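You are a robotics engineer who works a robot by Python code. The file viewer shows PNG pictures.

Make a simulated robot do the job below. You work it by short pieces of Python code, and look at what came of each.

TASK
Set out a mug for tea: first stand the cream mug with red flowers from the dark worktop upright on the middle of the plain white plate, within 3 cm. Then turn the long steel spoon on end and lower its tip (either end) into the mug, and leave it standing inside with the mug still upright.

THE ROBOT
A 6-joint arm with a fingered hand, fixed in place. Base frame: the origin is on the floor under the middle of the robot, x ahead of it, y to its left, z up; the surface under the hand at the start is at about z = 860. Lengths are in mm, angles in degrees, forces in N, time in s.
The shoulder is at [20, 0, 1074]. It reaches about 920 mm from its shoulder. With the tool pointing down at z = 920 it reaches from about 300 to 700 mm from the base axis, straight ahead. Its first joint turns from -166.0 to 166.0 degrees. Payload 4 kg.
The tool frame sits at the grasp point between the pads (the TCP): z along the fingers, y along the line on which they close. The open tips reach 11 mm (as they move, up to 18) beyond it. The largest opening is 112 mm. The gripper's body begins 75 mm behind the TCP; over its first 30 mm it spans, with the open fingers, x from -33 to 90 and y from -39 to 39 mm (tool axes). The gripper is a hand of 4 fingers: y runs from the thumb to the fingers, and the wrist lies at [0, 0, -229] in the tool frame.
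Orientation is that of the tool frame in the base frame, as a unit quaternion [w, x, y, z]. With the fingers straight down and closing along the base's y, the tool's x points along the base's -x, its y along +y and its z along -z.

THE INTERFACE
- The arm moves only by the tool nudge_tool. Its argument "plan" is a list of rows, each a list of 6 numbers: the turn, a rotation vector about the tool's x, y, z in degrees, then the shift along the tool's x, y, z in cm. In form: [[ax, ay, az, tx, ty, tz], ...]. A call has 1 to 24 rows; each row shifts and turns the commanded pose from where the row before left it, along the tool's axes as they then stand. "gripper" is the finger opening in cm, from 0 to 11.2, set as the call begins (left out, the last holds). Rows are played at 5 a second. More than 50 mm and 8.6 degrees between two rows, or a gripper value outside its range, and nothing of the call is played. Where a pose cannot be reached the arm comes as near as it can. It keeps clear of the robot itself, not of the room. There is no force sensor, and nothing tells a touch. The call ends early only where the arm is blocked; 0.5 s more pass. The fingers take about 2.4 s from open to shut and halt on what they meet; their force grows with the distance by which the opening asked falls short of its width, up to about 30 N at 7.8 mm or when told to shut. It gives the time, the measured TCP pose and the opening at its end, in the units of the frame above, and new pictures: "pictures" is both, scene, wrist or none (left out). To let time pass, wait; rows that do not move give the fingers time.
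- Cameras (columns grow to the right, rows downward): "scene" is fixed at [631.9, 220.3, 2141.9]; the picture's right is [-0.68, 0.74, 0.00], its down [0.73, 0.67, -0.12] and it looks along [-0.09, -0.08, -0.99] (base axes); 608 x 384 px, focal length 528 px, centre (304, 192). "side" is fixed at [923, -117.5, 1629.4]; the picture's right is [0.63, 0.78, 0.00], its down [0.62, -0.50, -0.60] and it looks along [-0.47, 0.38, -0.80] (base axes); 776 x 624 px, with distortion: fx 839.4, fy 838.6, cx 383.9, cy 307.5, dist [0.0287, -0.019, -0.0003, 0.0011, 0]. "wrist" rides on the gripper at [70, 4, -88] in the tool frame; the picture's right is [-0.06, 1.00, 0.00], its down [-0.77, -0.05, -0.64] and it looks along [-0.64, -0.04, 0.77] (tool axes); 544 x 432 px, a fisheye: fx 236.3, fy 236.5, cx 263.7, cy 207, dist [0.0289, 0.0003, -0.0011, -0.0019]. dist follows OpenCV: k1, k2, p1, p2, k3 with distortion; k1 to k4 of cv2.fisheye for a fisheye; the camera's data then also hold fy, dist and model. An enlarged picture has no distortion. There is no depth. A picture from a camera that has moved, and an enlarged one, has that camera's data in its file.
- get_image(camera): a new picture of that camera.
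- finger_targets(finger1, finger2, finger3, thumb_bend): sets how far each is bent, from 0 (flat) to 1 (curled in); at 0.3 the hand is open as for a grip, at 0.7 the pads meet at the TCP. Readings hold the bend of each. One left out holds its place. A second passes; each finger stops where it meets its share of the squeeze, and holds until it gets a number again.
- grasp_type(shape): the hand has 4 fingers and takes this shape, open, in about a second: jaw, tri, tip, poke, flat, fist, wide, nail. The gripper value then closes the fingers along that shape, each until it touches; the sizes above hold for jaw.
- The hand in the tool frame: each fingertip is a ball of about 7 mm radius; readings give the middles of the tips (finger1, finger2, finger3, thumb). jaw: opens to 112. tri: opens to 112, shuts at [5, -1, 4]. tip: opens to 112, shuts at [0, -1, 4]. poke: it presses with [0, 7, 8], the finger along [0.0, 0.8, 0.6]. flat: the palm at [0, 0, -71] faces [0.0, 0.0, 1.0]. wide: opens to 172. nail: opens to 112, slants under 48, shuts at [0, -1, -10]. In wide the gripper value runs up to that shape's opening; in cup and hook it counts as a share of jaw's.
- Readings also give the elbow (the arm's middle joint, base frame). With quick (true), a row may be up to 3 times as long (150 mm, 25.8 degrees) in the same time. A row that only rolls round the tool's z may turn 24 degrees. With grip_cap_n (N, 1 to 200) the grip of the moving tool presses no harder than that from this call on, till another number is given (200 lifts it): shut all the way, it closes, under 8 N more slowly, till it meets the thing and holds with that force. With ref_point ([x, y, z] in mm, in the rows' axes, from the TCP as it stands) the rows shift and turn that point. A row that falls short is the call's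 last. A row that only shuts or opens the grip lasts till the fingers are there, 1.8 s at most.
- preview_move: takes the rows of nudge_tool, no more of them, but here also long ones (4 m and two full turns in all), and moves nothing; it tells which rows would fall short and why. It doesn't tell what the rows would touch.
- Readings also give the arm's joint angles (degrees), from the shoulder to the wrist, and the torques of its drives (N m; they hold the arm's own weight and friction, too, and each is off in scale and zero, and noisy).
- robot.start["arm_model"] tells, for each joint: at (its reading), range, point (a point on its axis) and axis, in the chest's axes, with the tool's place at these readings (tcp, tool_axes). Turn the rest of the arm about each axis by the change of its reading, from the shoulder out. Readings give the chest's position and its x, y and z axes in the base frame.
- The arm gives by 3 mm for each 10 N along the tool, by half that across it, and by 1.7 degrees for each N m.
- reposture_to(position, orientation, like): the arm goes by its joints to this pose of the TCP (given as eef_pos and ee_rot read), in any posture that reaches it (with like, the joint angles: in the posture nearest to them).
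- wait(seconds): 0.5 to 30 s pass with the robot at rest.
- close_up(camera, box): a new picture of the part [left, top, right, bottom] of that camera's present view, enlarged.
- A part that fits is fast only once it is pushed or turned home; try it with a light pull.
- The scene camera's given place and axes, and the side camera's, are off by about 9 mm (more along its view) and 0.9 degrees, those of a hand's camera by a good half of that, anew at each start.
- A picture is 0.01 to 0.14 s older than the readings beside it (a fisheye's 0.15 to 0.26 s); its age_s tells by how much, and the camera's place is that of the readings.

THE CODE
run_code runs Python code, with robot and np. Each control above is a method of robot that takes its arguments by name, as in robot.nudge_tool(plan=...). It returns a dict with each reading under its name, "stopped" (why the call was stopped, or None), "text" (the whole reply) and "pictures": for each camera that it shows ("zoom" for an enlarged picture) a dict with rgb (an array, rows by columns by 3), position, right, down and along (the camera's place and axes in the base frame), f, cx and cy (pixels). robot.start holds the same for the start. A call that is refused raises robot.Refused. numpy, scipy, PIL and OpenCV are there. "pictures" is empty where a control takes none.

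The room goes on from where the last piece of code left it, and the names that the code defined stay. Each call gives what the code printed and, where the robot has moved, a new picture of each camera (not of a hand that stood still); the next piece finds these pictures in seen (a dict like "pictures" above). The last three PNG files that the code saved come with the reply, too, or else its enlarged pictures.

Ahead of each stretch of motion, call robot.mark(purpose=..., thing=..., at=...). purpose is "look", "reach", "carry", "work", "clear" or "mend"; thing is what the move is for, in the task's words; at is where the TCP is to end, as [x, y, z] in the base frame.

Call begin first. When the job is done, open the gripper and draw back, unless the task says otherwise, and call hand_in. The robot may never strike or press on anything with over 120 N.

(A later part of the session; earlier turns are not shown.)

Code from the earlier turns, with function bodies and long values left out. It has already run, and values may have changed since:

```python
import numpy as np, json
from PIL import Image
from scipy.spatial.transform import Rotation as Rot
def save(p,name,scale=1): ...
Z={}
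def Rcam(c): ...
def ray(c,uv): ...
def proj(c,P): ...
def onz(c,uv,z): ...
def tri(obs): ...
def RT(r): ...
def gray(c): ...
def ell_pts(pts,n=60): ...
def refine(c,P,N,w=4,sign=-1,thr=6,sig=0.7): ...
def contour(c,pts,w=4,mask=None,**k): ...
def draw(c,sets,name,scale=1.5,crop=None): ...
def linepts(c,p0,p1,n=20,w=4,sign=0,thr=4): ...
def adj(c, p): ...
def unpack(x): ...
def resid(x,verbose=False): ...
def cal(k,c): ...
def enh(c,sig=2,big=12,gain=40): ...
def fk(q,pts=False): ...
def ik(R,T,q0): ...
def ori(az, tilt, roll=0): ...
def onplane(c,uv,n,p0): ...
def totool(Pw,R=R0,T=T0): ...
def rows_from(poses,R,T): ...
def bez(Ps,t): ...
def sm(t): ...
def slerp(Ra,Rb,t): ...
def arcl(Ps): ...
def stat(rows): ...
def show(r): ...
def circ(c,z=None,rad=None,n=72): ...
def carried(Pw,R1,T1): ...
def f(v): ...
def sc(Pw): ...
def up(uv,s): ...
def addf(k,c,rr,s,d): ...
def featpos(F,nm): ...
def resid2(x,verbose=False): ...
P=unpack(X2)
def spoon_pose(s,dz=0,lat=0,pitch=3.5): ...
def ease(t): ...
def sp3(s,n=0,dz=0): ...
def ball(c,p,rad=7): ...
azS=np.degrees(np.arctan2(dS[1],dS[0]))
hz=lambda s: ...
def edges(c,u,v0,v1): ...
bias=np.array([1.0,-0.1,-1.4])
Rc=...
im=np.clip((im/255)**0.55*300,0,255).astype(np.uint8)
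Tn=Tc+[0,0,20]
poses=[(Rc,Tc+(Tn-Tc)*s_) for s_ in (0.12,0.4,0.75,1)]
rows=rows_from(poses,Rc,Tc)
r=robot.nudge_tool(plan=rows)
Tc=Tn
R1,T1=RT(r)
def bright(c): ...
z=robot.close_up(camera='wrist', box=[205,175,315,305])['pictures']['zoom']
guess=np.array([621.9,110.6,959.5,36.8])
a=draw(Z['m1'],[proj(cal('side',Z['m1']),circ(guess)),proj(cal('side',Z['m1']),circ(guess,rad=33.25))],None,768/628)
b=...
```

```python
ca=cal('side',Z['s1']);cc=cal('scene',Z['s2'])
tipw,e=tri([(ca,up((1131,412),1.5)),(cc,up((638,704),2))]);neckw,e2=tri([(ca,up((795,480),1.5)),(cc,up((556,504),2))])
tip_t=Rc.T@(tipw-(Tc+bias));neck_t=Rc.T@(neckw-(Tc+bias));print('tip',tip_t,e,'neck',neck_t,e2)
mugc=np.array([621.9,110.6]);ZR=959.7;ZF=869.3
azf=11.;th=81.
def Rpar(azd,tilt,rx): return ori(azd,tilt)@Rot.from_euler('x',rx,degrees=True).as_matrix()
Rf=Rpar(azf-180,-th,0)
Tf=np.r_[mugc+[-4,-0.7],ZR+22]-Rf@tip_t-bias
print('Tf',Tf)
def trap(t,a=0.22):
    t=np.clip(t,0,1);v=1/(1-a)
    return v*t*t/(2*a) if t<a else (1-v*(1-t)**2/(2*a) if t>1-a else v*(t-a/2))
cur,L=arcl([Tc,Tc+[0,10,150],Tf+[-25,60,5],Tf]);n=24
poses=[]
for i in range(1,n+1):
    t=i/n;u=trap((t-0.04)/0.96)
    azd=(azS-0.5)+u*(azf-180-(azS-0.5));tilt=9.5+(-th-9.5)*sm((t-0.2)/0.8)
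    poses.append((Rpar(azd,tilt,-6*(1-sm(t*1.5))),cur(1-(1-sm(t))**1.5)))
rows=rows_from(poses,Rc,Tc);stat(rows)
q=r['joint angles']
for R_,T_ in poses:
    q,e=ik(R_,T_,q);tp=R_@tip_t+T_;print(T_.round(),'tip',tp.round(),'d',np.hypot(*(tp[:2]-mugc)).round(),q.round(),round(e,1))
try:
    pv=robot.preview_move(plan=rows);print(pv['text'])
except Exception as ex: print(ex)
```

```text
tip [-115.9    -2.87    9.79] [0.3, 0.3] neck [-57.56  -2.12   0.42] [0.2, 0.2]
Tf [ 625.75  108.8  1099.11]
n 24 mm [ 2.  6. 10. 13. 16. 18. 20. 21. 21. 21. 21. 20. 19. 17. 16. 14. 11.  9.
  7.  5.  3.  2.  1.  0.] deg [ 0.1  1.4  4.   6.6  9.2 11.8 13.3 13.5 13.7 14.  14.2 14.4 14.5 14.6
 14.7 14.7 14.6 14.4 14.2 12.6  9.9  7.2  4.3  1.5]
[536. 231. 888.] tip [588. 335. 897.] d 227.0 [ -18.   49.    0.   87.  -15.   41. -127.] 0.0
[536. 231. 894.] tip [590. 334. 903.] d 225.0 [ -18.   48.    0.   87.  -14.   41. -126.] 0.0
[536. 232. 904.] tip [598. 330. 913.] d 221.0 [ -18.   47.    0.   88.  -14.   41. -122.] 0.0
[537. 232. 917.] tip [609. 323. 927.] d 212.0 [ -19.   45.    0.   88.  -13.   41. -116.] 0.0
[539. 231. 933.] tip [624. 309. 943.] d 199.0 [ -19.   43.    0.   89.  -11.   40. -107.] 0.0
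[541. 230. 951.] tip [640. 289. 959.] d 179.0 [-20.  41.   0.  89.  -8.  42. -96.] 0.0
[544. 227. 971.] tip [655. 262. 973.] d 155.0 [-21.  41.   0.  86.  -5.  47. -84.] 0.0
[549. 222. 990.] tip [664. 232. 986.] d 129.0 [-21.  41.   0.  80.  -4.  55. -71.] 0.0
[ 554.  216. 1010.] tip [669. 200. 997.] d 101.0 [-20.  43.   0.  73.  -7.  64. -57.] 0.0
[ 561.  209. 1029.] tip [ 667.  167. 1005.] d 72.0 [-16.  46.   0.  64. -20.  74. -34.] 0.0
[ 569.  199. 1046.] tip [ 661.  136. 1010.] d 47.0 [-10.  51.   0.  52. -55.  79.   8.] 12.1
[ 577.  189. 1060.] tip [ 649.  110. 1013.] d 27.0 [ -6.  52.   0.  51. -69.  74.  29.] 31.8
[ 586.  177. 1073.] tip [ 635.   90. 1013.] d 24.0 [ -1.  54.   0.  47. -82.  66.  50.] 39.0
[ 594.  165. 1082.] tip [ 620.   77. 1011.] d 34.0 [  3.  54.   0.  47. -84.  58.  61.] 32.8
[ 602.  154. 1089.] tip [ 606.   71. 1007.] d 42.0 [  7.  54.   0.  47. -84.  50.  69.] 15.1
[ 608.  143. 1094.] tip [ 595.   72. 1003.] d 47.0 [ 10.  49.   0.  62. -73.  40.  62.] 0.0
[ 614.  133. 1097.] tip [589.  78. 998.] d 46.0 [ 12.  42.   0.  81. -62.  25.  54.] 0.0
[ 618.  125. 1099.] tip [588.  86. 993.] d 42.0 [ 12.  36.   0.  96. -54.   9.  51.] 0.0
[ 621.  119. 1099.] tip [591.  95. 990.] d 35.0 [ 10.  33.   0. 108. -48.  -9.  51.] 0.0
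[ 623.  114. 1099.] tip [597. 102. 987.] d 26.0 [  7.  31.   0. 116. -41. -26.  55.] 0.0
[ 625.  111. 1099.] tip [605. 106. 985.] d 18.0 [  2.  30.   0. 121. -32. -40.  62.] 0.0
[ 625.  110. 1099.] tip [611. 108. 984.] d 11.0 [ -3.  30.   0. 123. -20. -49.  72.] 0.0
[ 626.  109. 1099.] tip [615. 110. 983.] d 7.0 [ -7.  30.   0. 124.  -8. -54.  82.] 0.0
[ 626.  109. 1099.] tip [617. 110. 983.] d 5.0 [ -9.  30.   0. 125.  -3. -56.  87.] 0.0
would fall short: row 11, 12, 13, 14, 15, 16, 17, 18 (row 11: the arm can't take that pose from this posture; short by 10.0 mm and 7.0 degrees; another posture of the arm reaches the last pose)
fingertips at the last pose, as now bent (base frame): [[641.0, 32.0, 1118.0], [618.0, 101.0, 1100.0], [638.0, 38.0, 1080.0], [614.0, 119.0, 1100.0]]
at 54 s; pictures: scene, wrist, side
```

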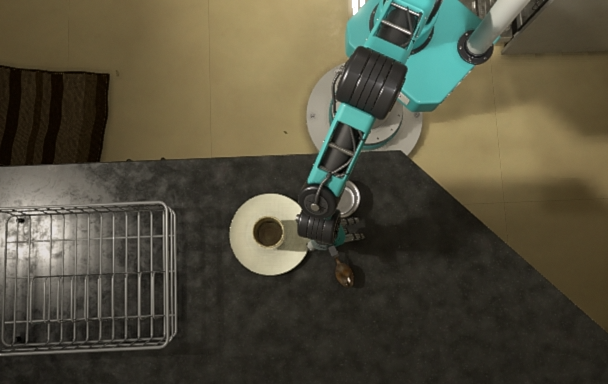

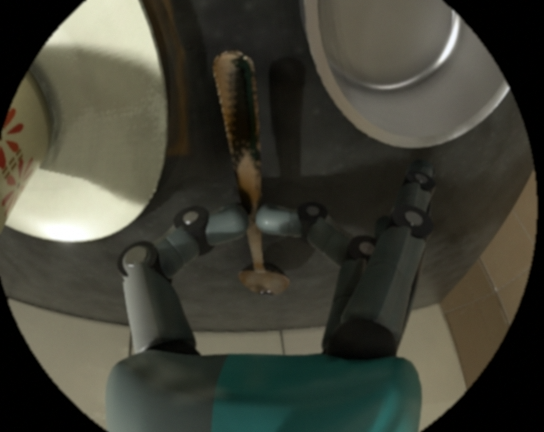

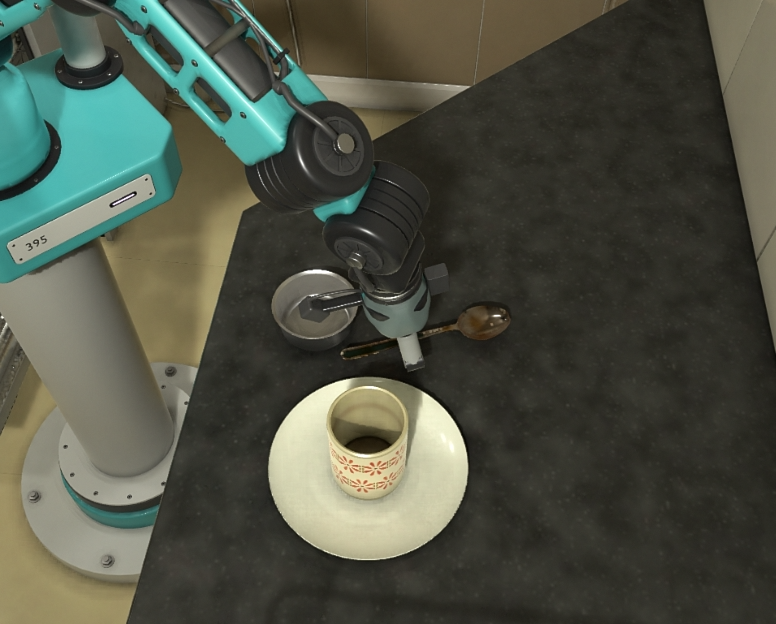

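```python
a0=azS-0.5;a1=azf-180
rc,Lr=arcl([[a0,9.5],[-70,9.5],[a1-2,16],[a1,-th]]);print(Lr)
cur,L=arcl([Tc,Tc+[0,15,190],[575,185,1025],Tf+[-8,10,-45],Tf]);n=24
poses=[]
for i in range(1,n+1):
    t=i/n;azd,tilt=rc(trap((t-0.02)/0.98,0.18))
    poses.append((Rpar(azd,tilt,-6*(1-sm(t*1.6))),cur(trap(t,0.15))))
rows=rows_from(poses,Rc,Tc);stat(rows)
q=r['joint angles']
for R_,T_ in poses:
    q,e=ik(R_,T_,q);tp=R_@tip_t+T_;print(T_.round(),'tip',tp.round(),'d',np.hypot(*(tp[:2]-mugc)).round(),q.round(),round(e,1))
pv=robot.preview_move(plan=rows);print(pv['text'])
```

```text
283.8829704455992
n 24 mm [ 2.  6. 10. 14. 14. 14. 14. 14. 14. 14. 14. 14. 14. 14. 14. 14. 14. 14.
 14. 14. 14. 10.  6.  2.] deg [ 0.5  3.6  7.1 10.6 13.9 14.8 14.8 14.8 14.8 14.8 14.8 14.8 14.7 14.7
 14.7 14.7 14.7 14.7 14.7 14.6 12.2  8.7  5.2  1.7]
[536. 231. 887.] tip [589. 334. 897.] d 226.0 [ -18.   49.    0.   87.  -15.   41. -127.] 0.0
[536. 231. 893.] tip [595. 331. 903.] d 222.0 [ -18.   48.    0.   87.  -14.   40. -124.] 0.0
[536. 232. 903.] tip [607. 324. 913.] d 214.0 [ -18.   47.    0.   89.  -13.   39. -117.] 0.0
[537. 232. 917.] tip [623. 310. 926.] d 199.0 [ -19.   44.    0.   90.  -11.   38. -107.] 0.0
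[537. 233. 931.] tip [640. 287. 941.] d 178.0 [-21.  42.   0.  92.  -7.  37. -94.] 0.0
[538. 233. 946.] tip [651. 259. 955.] d 151.0 [-23.  41.   0.  92.  -3.  37. -80.] 0.0
[539. 232. 960.] tip [655. 229. 969.] d 123.0 [-25.  39.   0.  91.   1.  40. -66.] 0.0
[541. 230. 974.] tip [653. 197. 983.] d 92.0 [-26.  39.   0.  89.   6.  43. -53.] 0.0
[544. 227. 988.] tip [643. 167. 996.] d 61.0 [-27.  39.   0.  85.  10.  49. -41.] 0.0
[ 548.  223. 1001.] tip [ 629.  140. 1008.] d 30.0 [-28.  40.   0.  81.  13.  54. -29.] 0.0
[ 552.  217. 1013.] tip [ 610.  115. 1018.] d 13.0 [-27.  41.   0.  76.  15.  60. -17.] 0.0
[ 558.  208. 1023.] tip [ 588.   96. 1026.] d 37.0 [-25.  42.   0.  72.  15.  66.  -4.] 0.0
[ 565.  199. 1031.] tip [ 566.   82. 1029.] d 63.0 [-23.  43.   0.  69.  10.  69.  12.] 0.0
[ 572.  188. 1038.] tip [ 544.   76. 1030.] d 85.0 [-19.  42.   0.  68.   2.  70.  30.] 0.0
[ 580.  177. 1043.] tip [ 525.   76. 1026.] d 103.0 [-16.  41.   0.  70.  -6.  67.  49.] 0.0
[ 587.  166. 1048.] tip [ 512.   82. 1019.] d 114.0 [-13.  38.   0.  75. -11.  59.  63.] 0.0
[ 595.  154. 1053.] tip [ 507.   91. 1009.] d 116.0 [-11.  34.   0.  83. -11.  47.  73.] 0.0
[ 602.  143. 1058.] tip [513. 102. 996.] d 109.0 [-10.  30.   0.  93.  -9.  30.  79.] 0.0
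[ 609.  133. 1065.] tip [530. 109. 983.] d 92.0 [-10.  26.   0. 104.  -6.  10.  84.] 0.0
[ 616.  123. 1073.] tip [556. 111. 974.] d 66.0 [-10.  25.   0. 114.  -3. -12.  87.] 0.0
[ 621.  115. 1083.] tip [582. 110. 974.] d 40.0 [-10.  26.   0. 120.  -2. -31.  89.] 0.0
[ 624.  111. 1092.] tip [601. 110. 978.] d 20.0 [-10.  28.   0. 123.  -2. -45.  88.] 0.0
[ 625.  109. 1097.] tip [613. 110. 982.] d 9.0 [ -9.  30.   0. 124.  -3. -53.  87.] 0.0
[ 626.  109. 1099.] tip [617. 110. 983.] d 5.0 [ -9.  30.   0. 125.  -3. -56.  87.] 0.0
every row is in reach
fingertips at the last pose, as now bent (base frame): [[641.0, 32.0, 1118.0], [618.0, 101.0, 1100.0], [638.0, 38.0, 1079.0], [614.0, 119.0, 1100.0]]
at 54 s; pictures: scene, wrist, side
```

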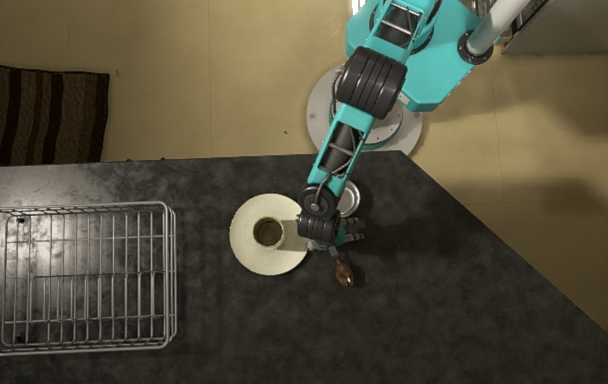

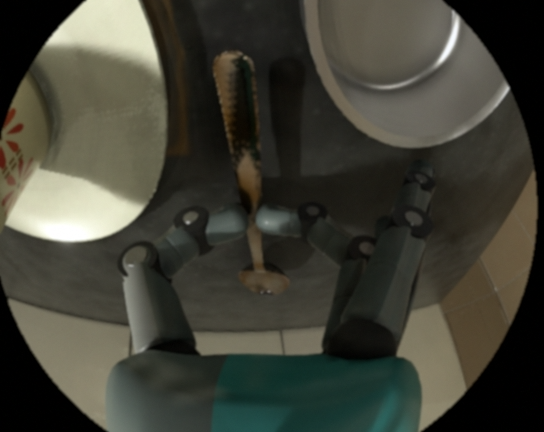

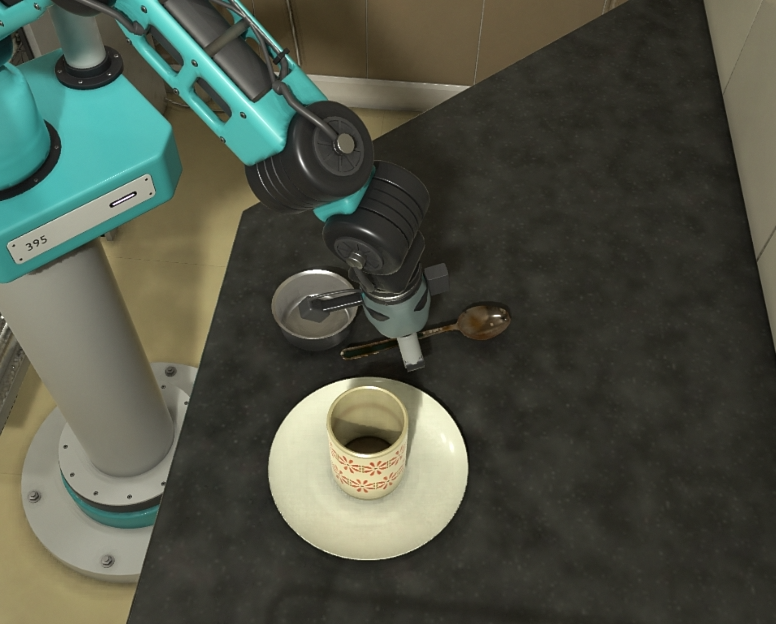

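```python
Tf=np.r_[mugc+[-4,-0.7],ZR+26]-Rf@tip_t-bias
cur,L=arcl([Tc,Tc+[0,15,200],[572,190,1045],Tf+[-15,20,-18],Tf])
def PP(u):
    azd,tilt=rc(u);return Rpar(azd,tilt,-6*(1-sm(u*1.6))),cur(min(1,u*(1.25-0.25*u)))
n=21
pa=[PP(0.5*trap(i/n,0.17)) for i in range(1,n+1)];pb=[PP(0.5+0.5*trap(i/n,0.17)) for i in range(1,n+1)]
ra=rows_from(pa,Rc,Tc);rb=rows_from(pb,*pa[-1]);stat(ra);stat(rb)
q=r['joint angles'];ok=True
for k,(R_,T_) in enumerate(pa+pb):
    q,e=ik(R_,T_,q);tp=R_@tip_t+T_;ok&=e<0.5
    if k%3==2: print(T_.round(),'tip',tp.round(),'d',np.hypot(*(tp[:2]-mugc)).round(),q.round(),round(e,1))
ok&=max(np.linalg.norm(np.array(ra+rb)[:,:3],axis=1))<8.55
pv=robot.preview_move(plan=ra);print(pv['text'],ok)
if ok and 'every row is in reach' in pv['text']:
    robot.mark(purpose='carry',thing='long steel spoon',at=[round(float(v),1) for v in Tf])
    r=robot.nudge_tool(plan=ra,pictures='wrist');Rc,Tc=pa[-1];show(r);save(r['pictures']['wrist'],'a.png')
    if r['stopped'] is None and r['grip_width']>1.0:
        pv=robot.preview_move(plan=rb);print(pv['text'])
        if 'every row is in reach' in pv['text']:
            r=robot.nudge_tool(plan=rb);Rc,Tc=pb[-1];show(r)
    R1,T1=RT(r);print(Tc,T1-Tc,np.degrees(Rot.from_matrix(Rc.T@R1).as_rotvec()))
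```

```text
n 21 mm [ 2.  4.  7. 10. 10. 10. 10. 10. 10. 10. 10. 10.  9.  9.  9.  9.  9.  8.
  6.  4.  1.] deg [1.1 3.4 5.7 7.8 8.2 8.2 8.2 8.2 8.2 8.2 8.2 8.2 8.2 8.2 8.2 8.2 8.2 7.8
 5.7 3.4 1.1]
n 21 mm [1. 4. 6. 8. 8. 8. 8. 8. 8. 8. 8. 7. 7. 7. 7. 7. 7. 6. 5. 3. 1.] deg [1.1 3.4 5.7 7.8 8.1 8.1 8.1 8.1 8.1 8.1 8.1 8.1 8.1 8.1 8.1 8.1 8.1 7.8
 5.7 3.4 1.1]
[536. 232. 899.] tip [606. 325. 908.] d 215.0 [ -18.   47.    0.   88.  -13.   39. -118.] 0.0
[537. 233. 929.] tip [638. 289. 939.] d 179.0 [-20.  43.   0.  91.  -9.  37. -95.] 0.0
[539. 232. 959.] tip [654. 242. 969.] d 135.0 [-23.  39.   0.  92.  -2.  39. -72.] 0.0
[542. 230. 988.] tip [651. 190. 997.] d 85.0 [-26.  38.   0.  88.   6.  45. -50.] 0.0
[ 548.  223. 1014.] tip [ 631.  142. 1022.] d 32.0 [-28.  39.   0.  80.  13.  55. -30.] 0.0
[ 556.  211. 1036.] tip [ 599.  103. 1040.] d 24.0 [-26.  41.   0.  72.  17.  66. -12.] 0.0
[ 561.  205. 1044.] tip [ 584.   91. 1045.] d 43.0 [-25.  42.   0.  69.  16.  70.  -2.] 0.0
[ 566.  198. 1050.] tip [ 568.   82. 1049.] d 61.0 [-23.  42.   0.  66.  12.  72.   9.] 0.0
[ 578.  180. 1062.] tip [ 534.   73. 1049.] d 96.0 [-17.  41.   0.  66.  -4.  72.  41.] 0.0
[ 590.  162. 1071.] tip [ 511.   83. 1040.] d 115.0 [-12.  37.   0.  74. -12.  60.  67.] 0.0
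[ 601.  145. 1080.] tip [ 511.  101. 1020.] d 111.0 [-10.  29.   0.  90. -10.  36.  80.] 0.0
[ 612.  129. 1089.] tip [542. 112. 997.] d 80.0 [-10.  23.   0. 108.  -4.   1.  86.] 0.0
[ 622.  114. 1099.] tip [593. 111. 986.] d 29.0 [-10.  26.   0. 122.  -1. -38.  89.] 0.0
[ 626.  109. 1103.] tip [617. 110. 987.] d 5.0 [ -9.  30.   0. 124.  -3. -55.  87.] 0.0
every row is in reach
fingertips at the last pose, as now bent (base frame): [[634.0, 241.0, 1046.0], [567.0, 208.0, 1053.0], [636.0, 203.0, 1046.0], [550.0, 204.0, 1054.0]] True
stopped None
time 59.0
eef_pos [561.5, 204.6, 1042.4]
ee_rot [0.039, 0.624, 0.78, -0.026]
grip_width 0.0
bend [0.26, 0.78, 0.27, 0.93]
fingertips [[18.9, 65.9, 2.7], [-0.4, 2.3, -10.6], [-18.7, 65.1, 2.9], [0.1, -9.0, -12.5]]
joint angles [-24.9, 41.8, 0.0, 68.5, 15.8, 69.7, -2.6]
joint torques [0.38, -19.33, -1.31, -5.34, -0.03, -0.23, -0.15]
[ 560.89  205.05 1043.92] [ 0.61 -0.45 -1.52] [ 0.16  0.1  -0.  ]
at 59 s; pictures: scene, wrist, side, a.png
```

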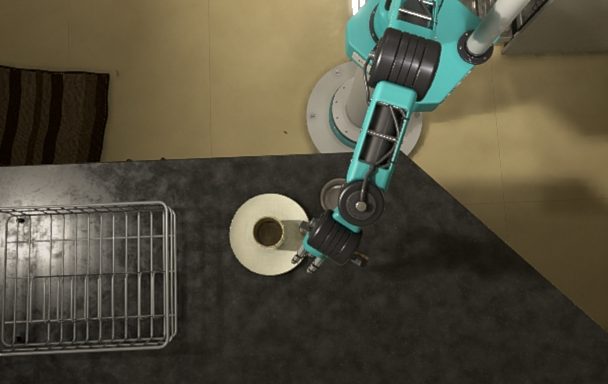

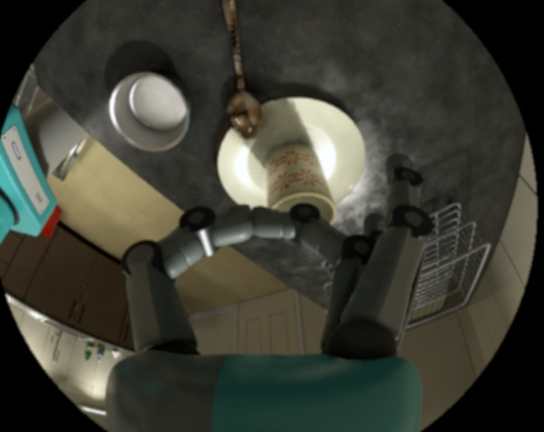

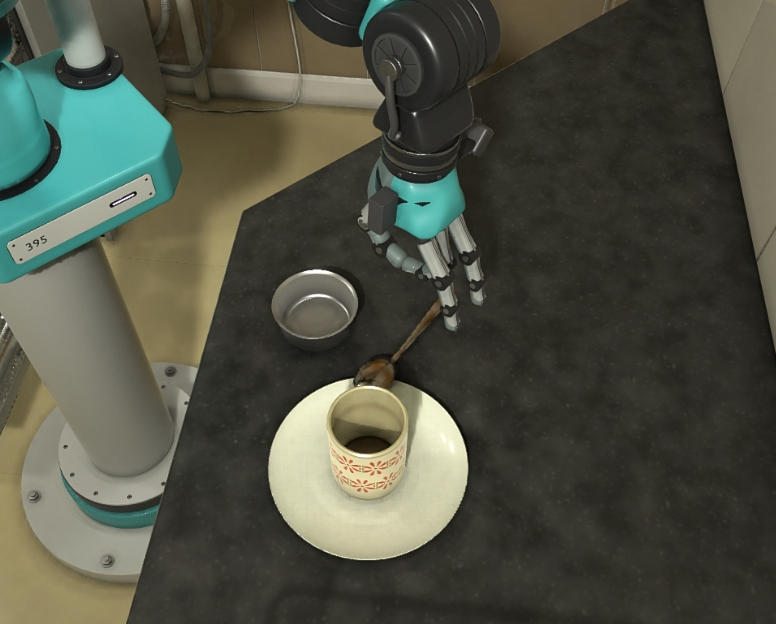

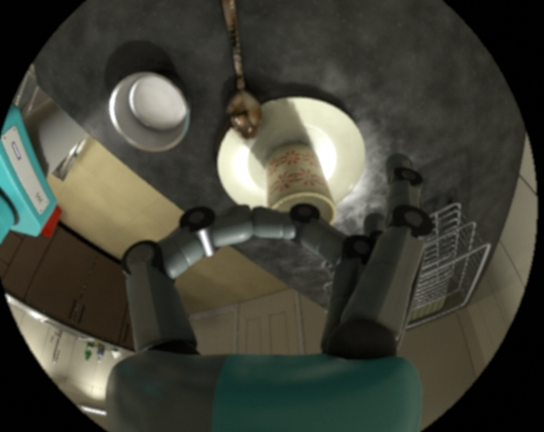

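```python
Z['s1']=robot.close_up(camera='side', box=[325,265,485,405])['pictures']['zoom'];save(Z['s1'],'a.png',1.5)
Z['s3']=robot.close_up(camera='wrist', box=[160,0,330,170])['pictures']['zoom'];save(bright(Z['s3']),'b.png',2)
Z['s2']=robot.close_up(camera='scene', box=[220,180,400,290])['pictures']['zoom']
cg=cal('scene',Z['s2']);draw(Z['s2'],[proj(cg,circ(guess)),proj(cg,circ(P['plate'])),proj(cg,circ(P['bowl']))],'c.png',2.4)
```

```text
at 59 s; pictures: a.png, b.png, c.png
```

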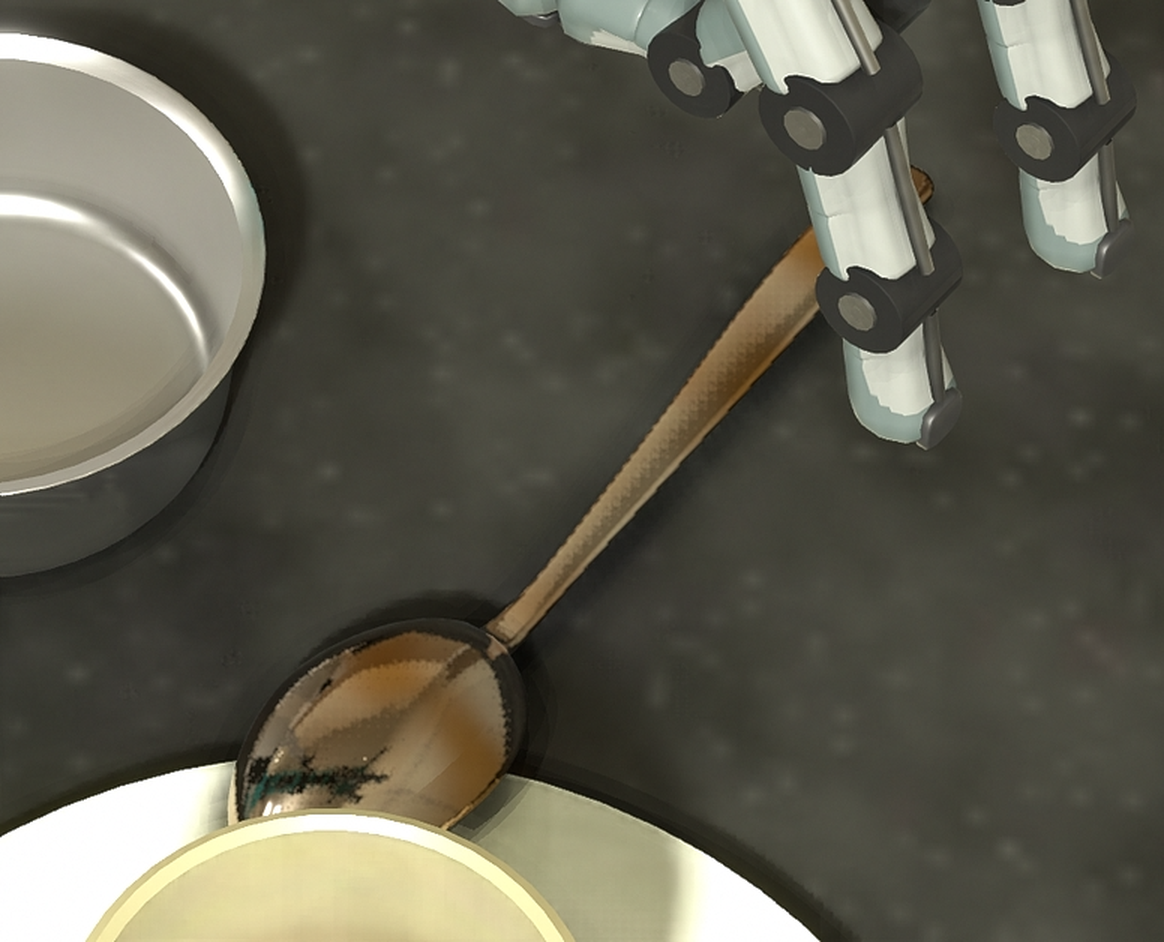

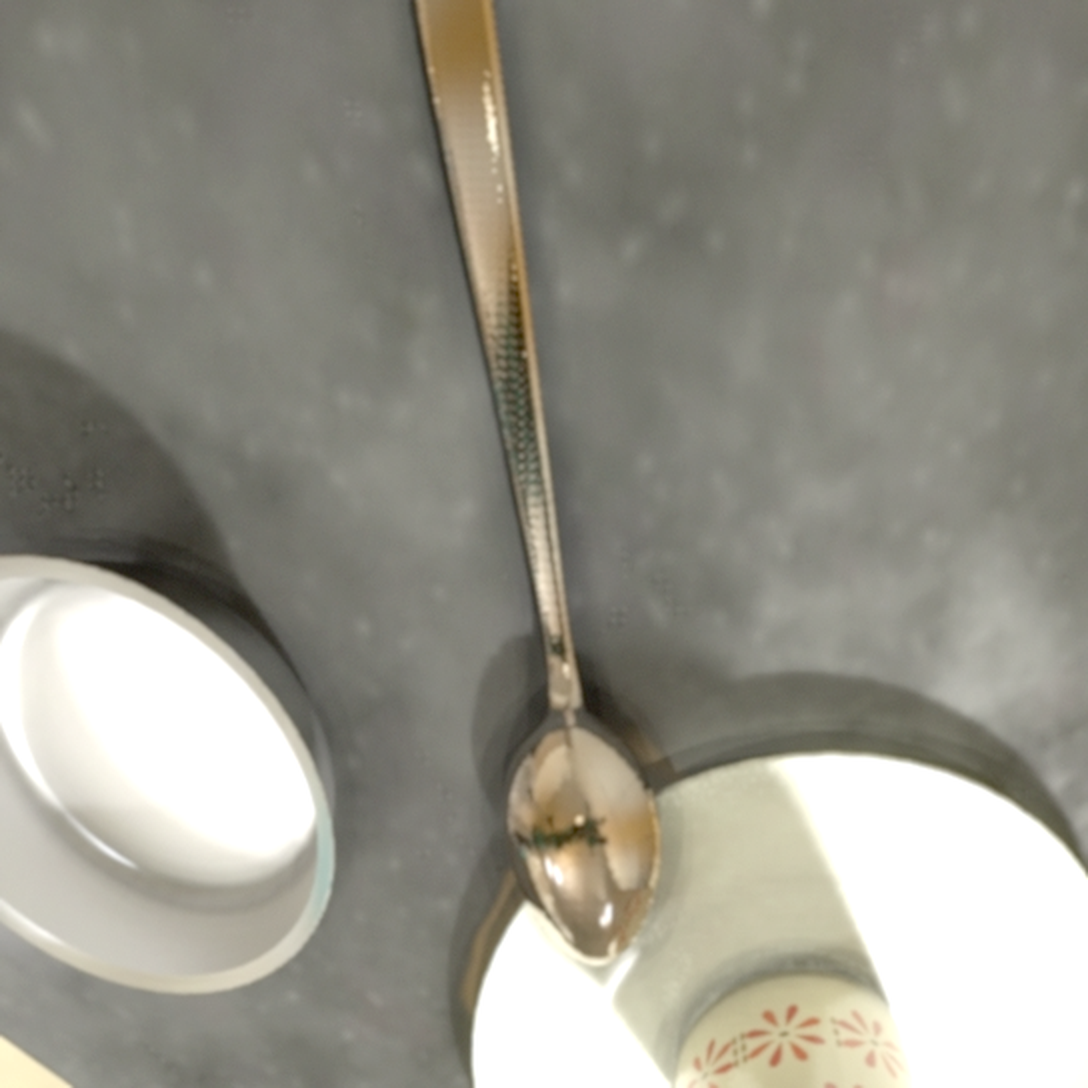

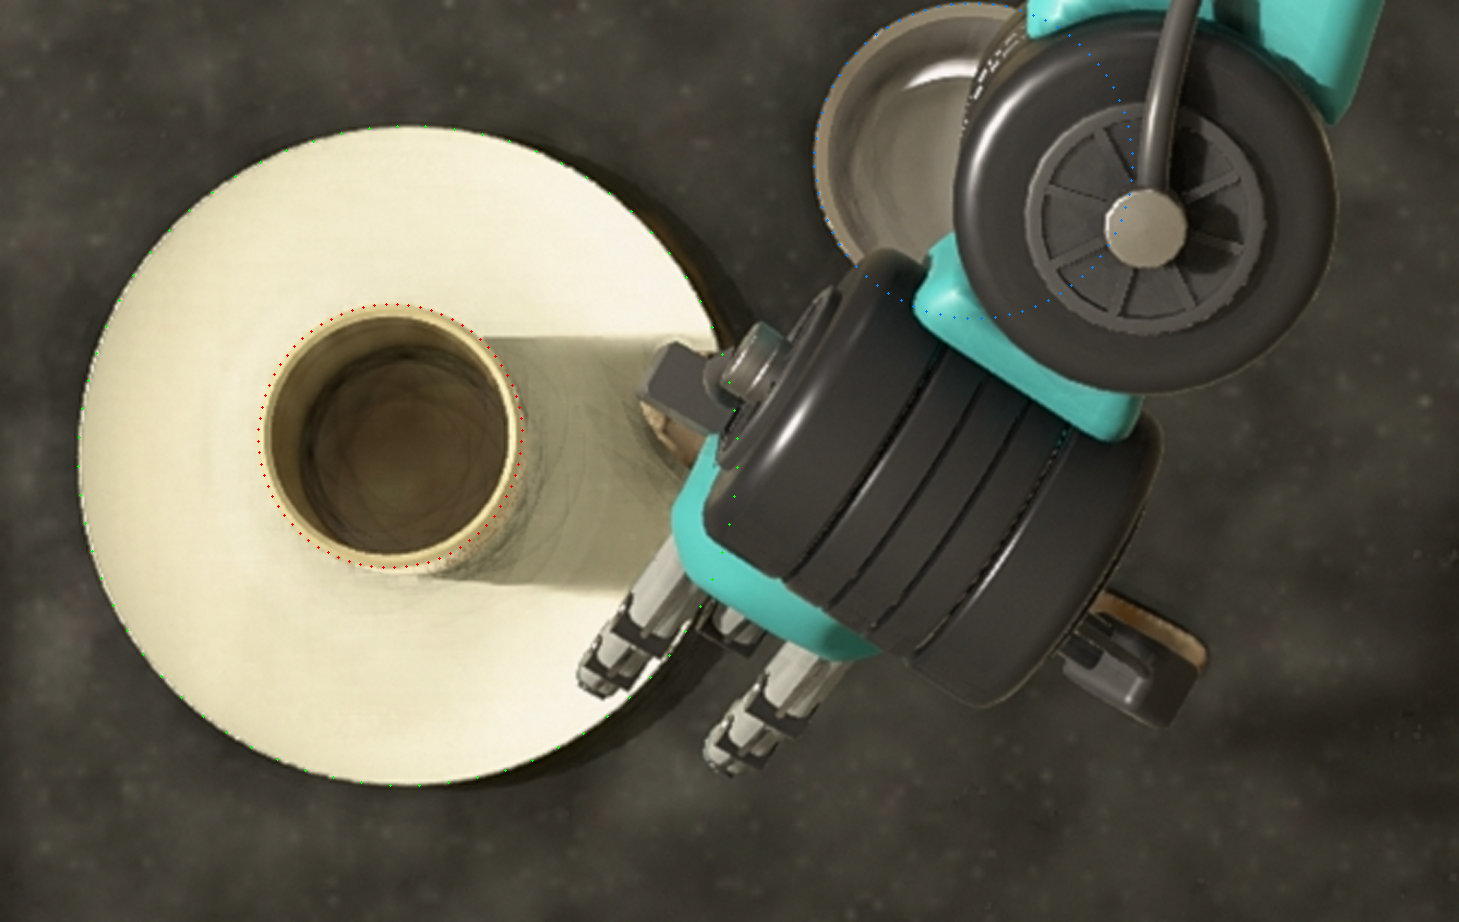

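```python
ca=cal('side',Z['s1']);cw3=cal('wrist',Z['s3']);cc=cal('scene',Z['s2'])
end5,e=tri([(ca,up((928,172),1.5)),(cc,up((1204,664),2.4))]);print('end',end5,e)
tip5,e=tri([(cw3,up((600,964),2)),(cc,up((640,392),2.4))]);print('tip',tip5,e)
neck5,e=tri([(ca,up((502,637),1.5)),(cw3,up((566,709),2))]);print('neck',neck5,e)
print(np.linalg.norm(end5-tip5),np.linalg.norm(end5-neck5))
E0=np.r_[end5[:2],0];dS=np.r_[(neck5-end5)[:2],0];dS/=np.linalg.norm(dS);nS=np.array([-dS[1],dS[0],0]);azS=np.degrees(np.arctan2(dS[1],dS[0]));print(azS)
wm=up([(455,10),(478,150),(505,300),(527,450),(550,600),(563,690)],2)
print('wrist n',sc(onz(cw3,wm,866)))
sd_=up([(797,285),(748,339),(700,398),(650,462),(600,523),(550,583),(520,620)],1.5)
print('side',sc(onplane(ca,sd_,nS,E0)))
print('tip',sc(tip5),'plate',sc(P['plate'][:3]),'bowl',sc(P['bowl'][:3]))
z=robot.close_up(camera='wrist', box=[205,70,285,150])['pictures']['zoom'];save(bright(z),'a.png',2)
z=robot.close_up(camera='side', box=[330,315,460,420])['pictures']['zoom'];save(bright(z),'b.png',1.5)
z=robot.close_up(camera='side', box=[350,215,480,320])['pictures']['zoom'];save(bright(z),'c.png',1.5)
```

```text
end [506.97 330.77 859.51] [1.6, 1.6]
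tip [559.55 149.97 886.47] [2.4, 2.4]
neck [542.3  206.97 873.71] [0.9, 0.9]
190.21082460055922 129.51991644722727
-74.07251322377574
wrist n [[ 25.04  -1.21 866.  ]
 [ 40.57  -1.16 866.  ]
 [ 59.78  -0.65 866.  ]
 [ 82.14  -1.07 866.  ]
 [108.69  -1.36 866.  ]
 [127.11  -1.74 866.  ]]
side [[ 39.9   -0.   870.11]
 [ 55.1    0.   871.69]
 [ 69.58  -0.   871.31]
 [ 84.39  -0.   870.14]
 [ 99.05  -0.   869.91]
 [113.49   0.   869.98]
 [122.05  -0.   869.73]]
tip [[188.29   0.94 886.47]] plate [[242.84  49.93 875.59]] bowl [[ 130.89 -102.03  898.3 ]]
at 59 s; pictures: a.png, b.png, c.png
```

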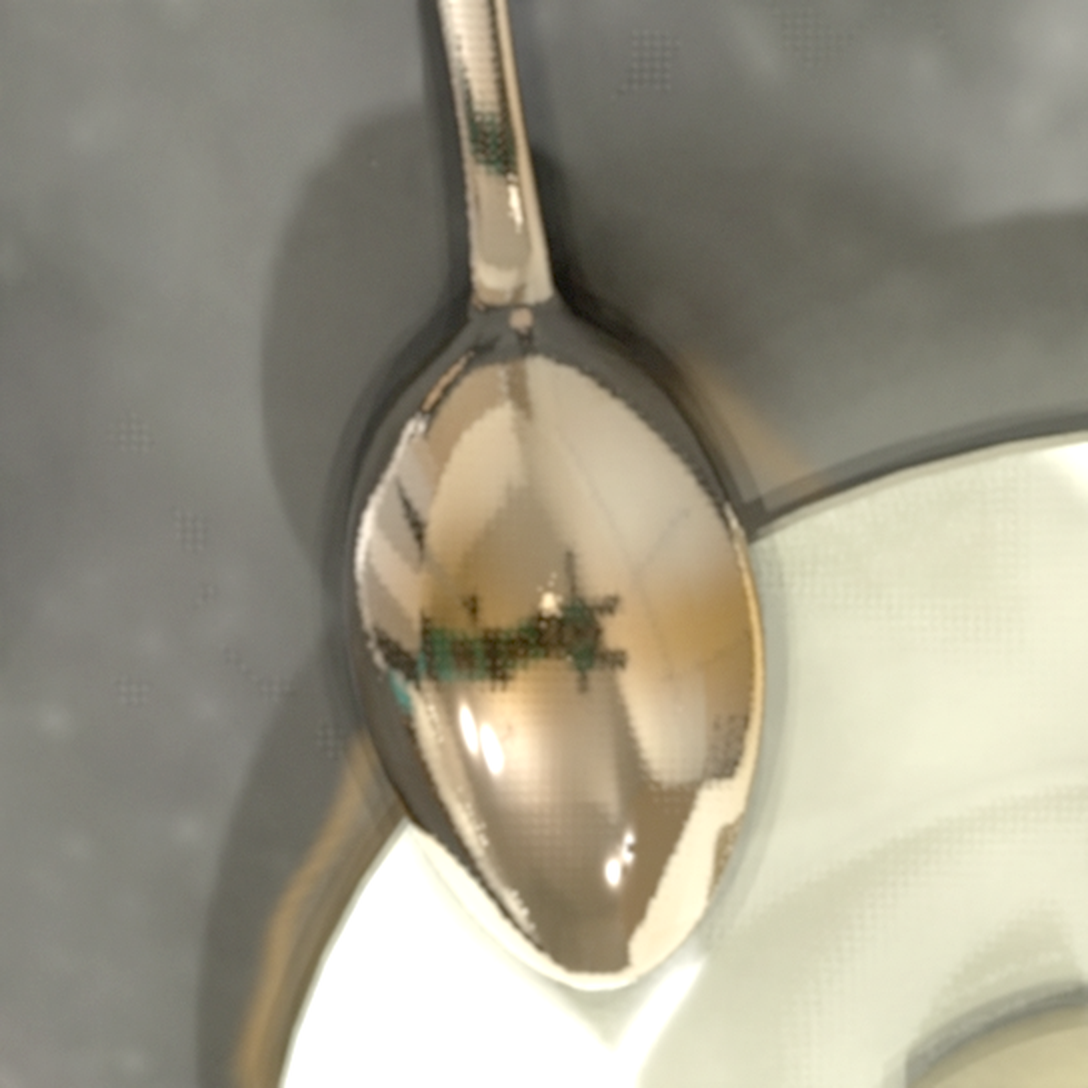

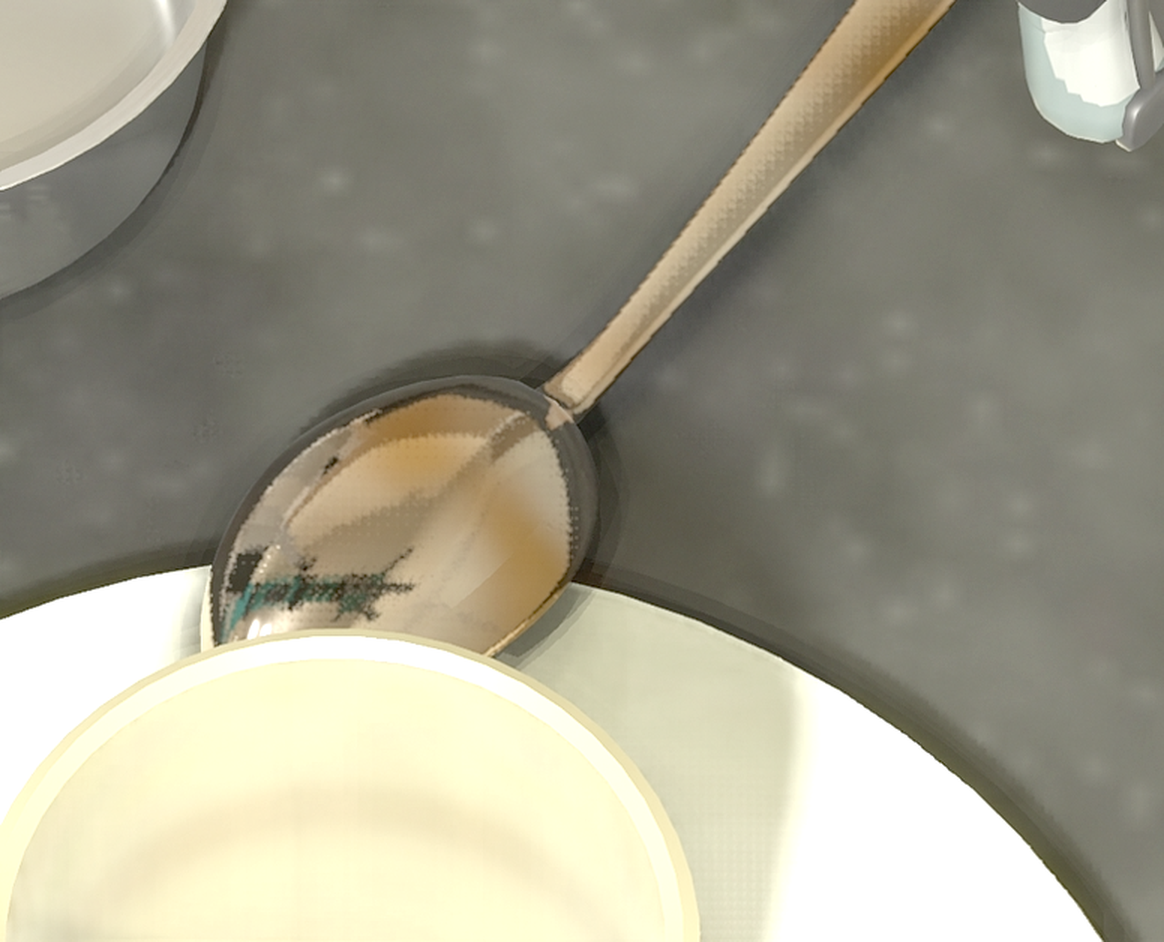

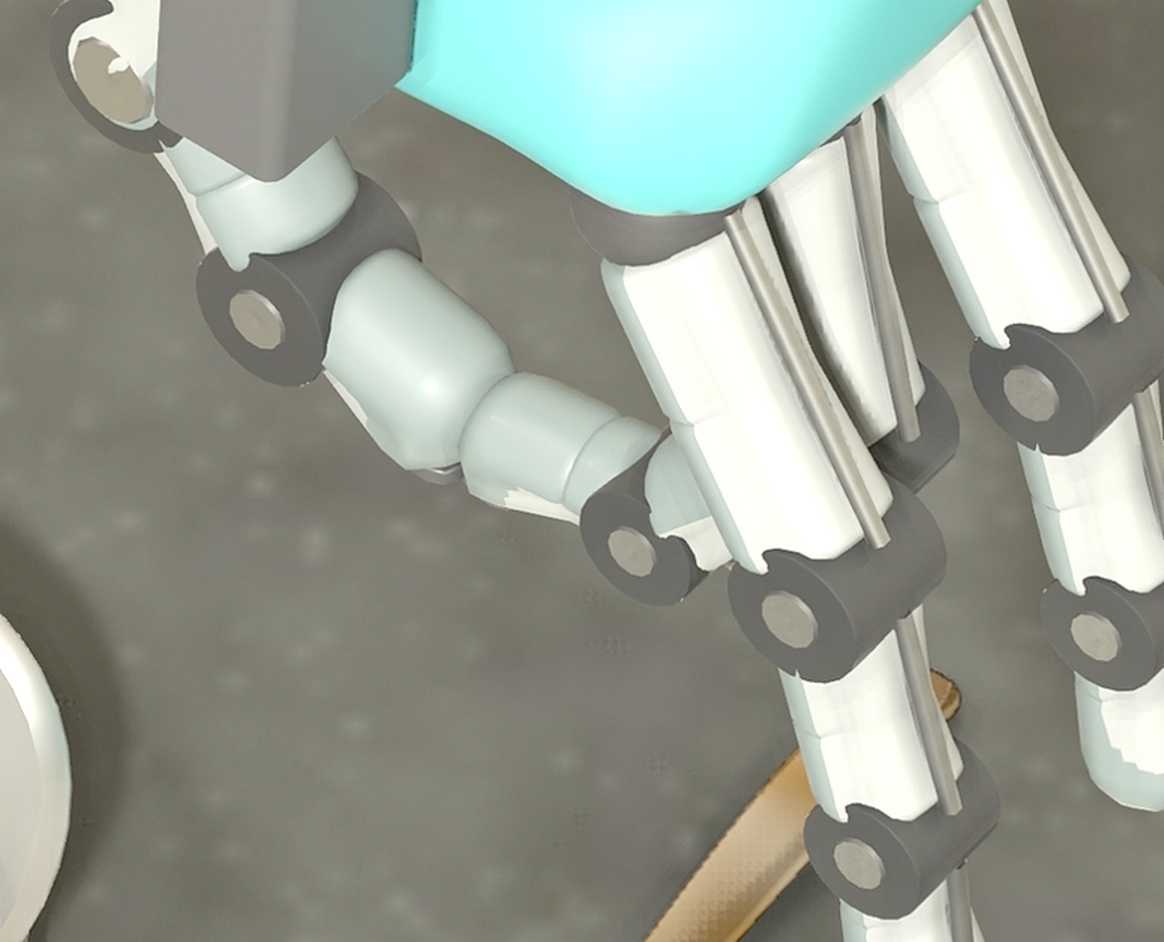

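```python
Rn=Rpar(azS-2.5,4.0,-4.0)
Hp=E0+dS*98+nS*(-1.0)+[0,0,867.0]
Tn=Hp-Rn@np.array([0.0,-1.5,-7.2])-bias+[0,0,26]
n=9;cur,L=arcl([Tc,Tc+(Tn-Tc)*[.6,.6,.3],Tn+[0,0,50],Tn])
poses=[(slerp(Rc,Rn,sm(i/n/0.8)),cur(sm(i/n))) for i in range(1,n+1)]
rows=rows_from(poses,Rc,Tc);stat(rows)
pv=robot.preview_move(plan=rows);print(pv['text'])
if 'every row is in reach' in pv['text']:
    robot.mark(purpose='mend',thing='long steel spoon',at=[round(float(v),1) for v in Tn])
    r=robot.nudge_tool(plan=rows,gripper=1.7,grip_cap_n=15);show(r);Rc,Tc=Rn,Tn
    R1,T1=RT(r);print(Tc,T1-Tc,np.degrees(Rot.from_matrix(Rc.T@R1).as_rotvec()))
    Z['p1']=robot.close_up(camera='side', box=[345,265,485,400])['pictures']['zoom'];save(bright(Z['p1']),'a.png',1.5)
    Z['p2']=robot.close_up(camera='scene', box=[270,205,390,285])['pictures']['zoom'];save(bright(Z['p2']),'b.png',2.4)
    Z['p3']=robot.close_up(camera='wrist', box=[130,0,400,300])['pictures']['zoom'];save(bright(Z['p3']),'c.png',2.2)
    Wp=robot.get_image(camera='wrist')['pictures']['wrist']
```

```text
n 9 mm [ 6. 15. 22. 26. 27. 26. 22. 15.  6.] deg [0.2 0.5 0.7 0.8 0.7 0.6 0.3 0.  0. ]
every row is in reach
fingertips at the last pose, as now bent (base frame): [[595.0, 271.0, 887.0], [536.0, 238.0, 898.0], [603.0, 234.0, 890.0], [525.0, 235.0, 898.0]]
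stopped None
time 61.3
eef_pos [535.1, 237.8, 886.7]
ee_rot [0.049, 0.62, 0.783, 0.005]
grip_width 16.4
bend [0.05, 0.7, 0.02, 0.53]
fingertips [[18.8, 82.9, -7.2], [0.0, 14.7, -10.7], [-18.4, 86.3, -11.0], [0.2, -17.6, -10.8]]
joint angles [-27.7, 48.8, 0.0, 86.3, 6.7, 41.9, 9.6]
joint torques [0.81, -20.09, -1.31, -4.36, -0.03, -0.28, -0.1]
[533.97 236.34 887.34] [ 1.13  1.46 -0.64] [ 0.08 -0.07  0.31]
at 61 s; pictures: scene, wrist, side, a.png, b.png, c.png
```

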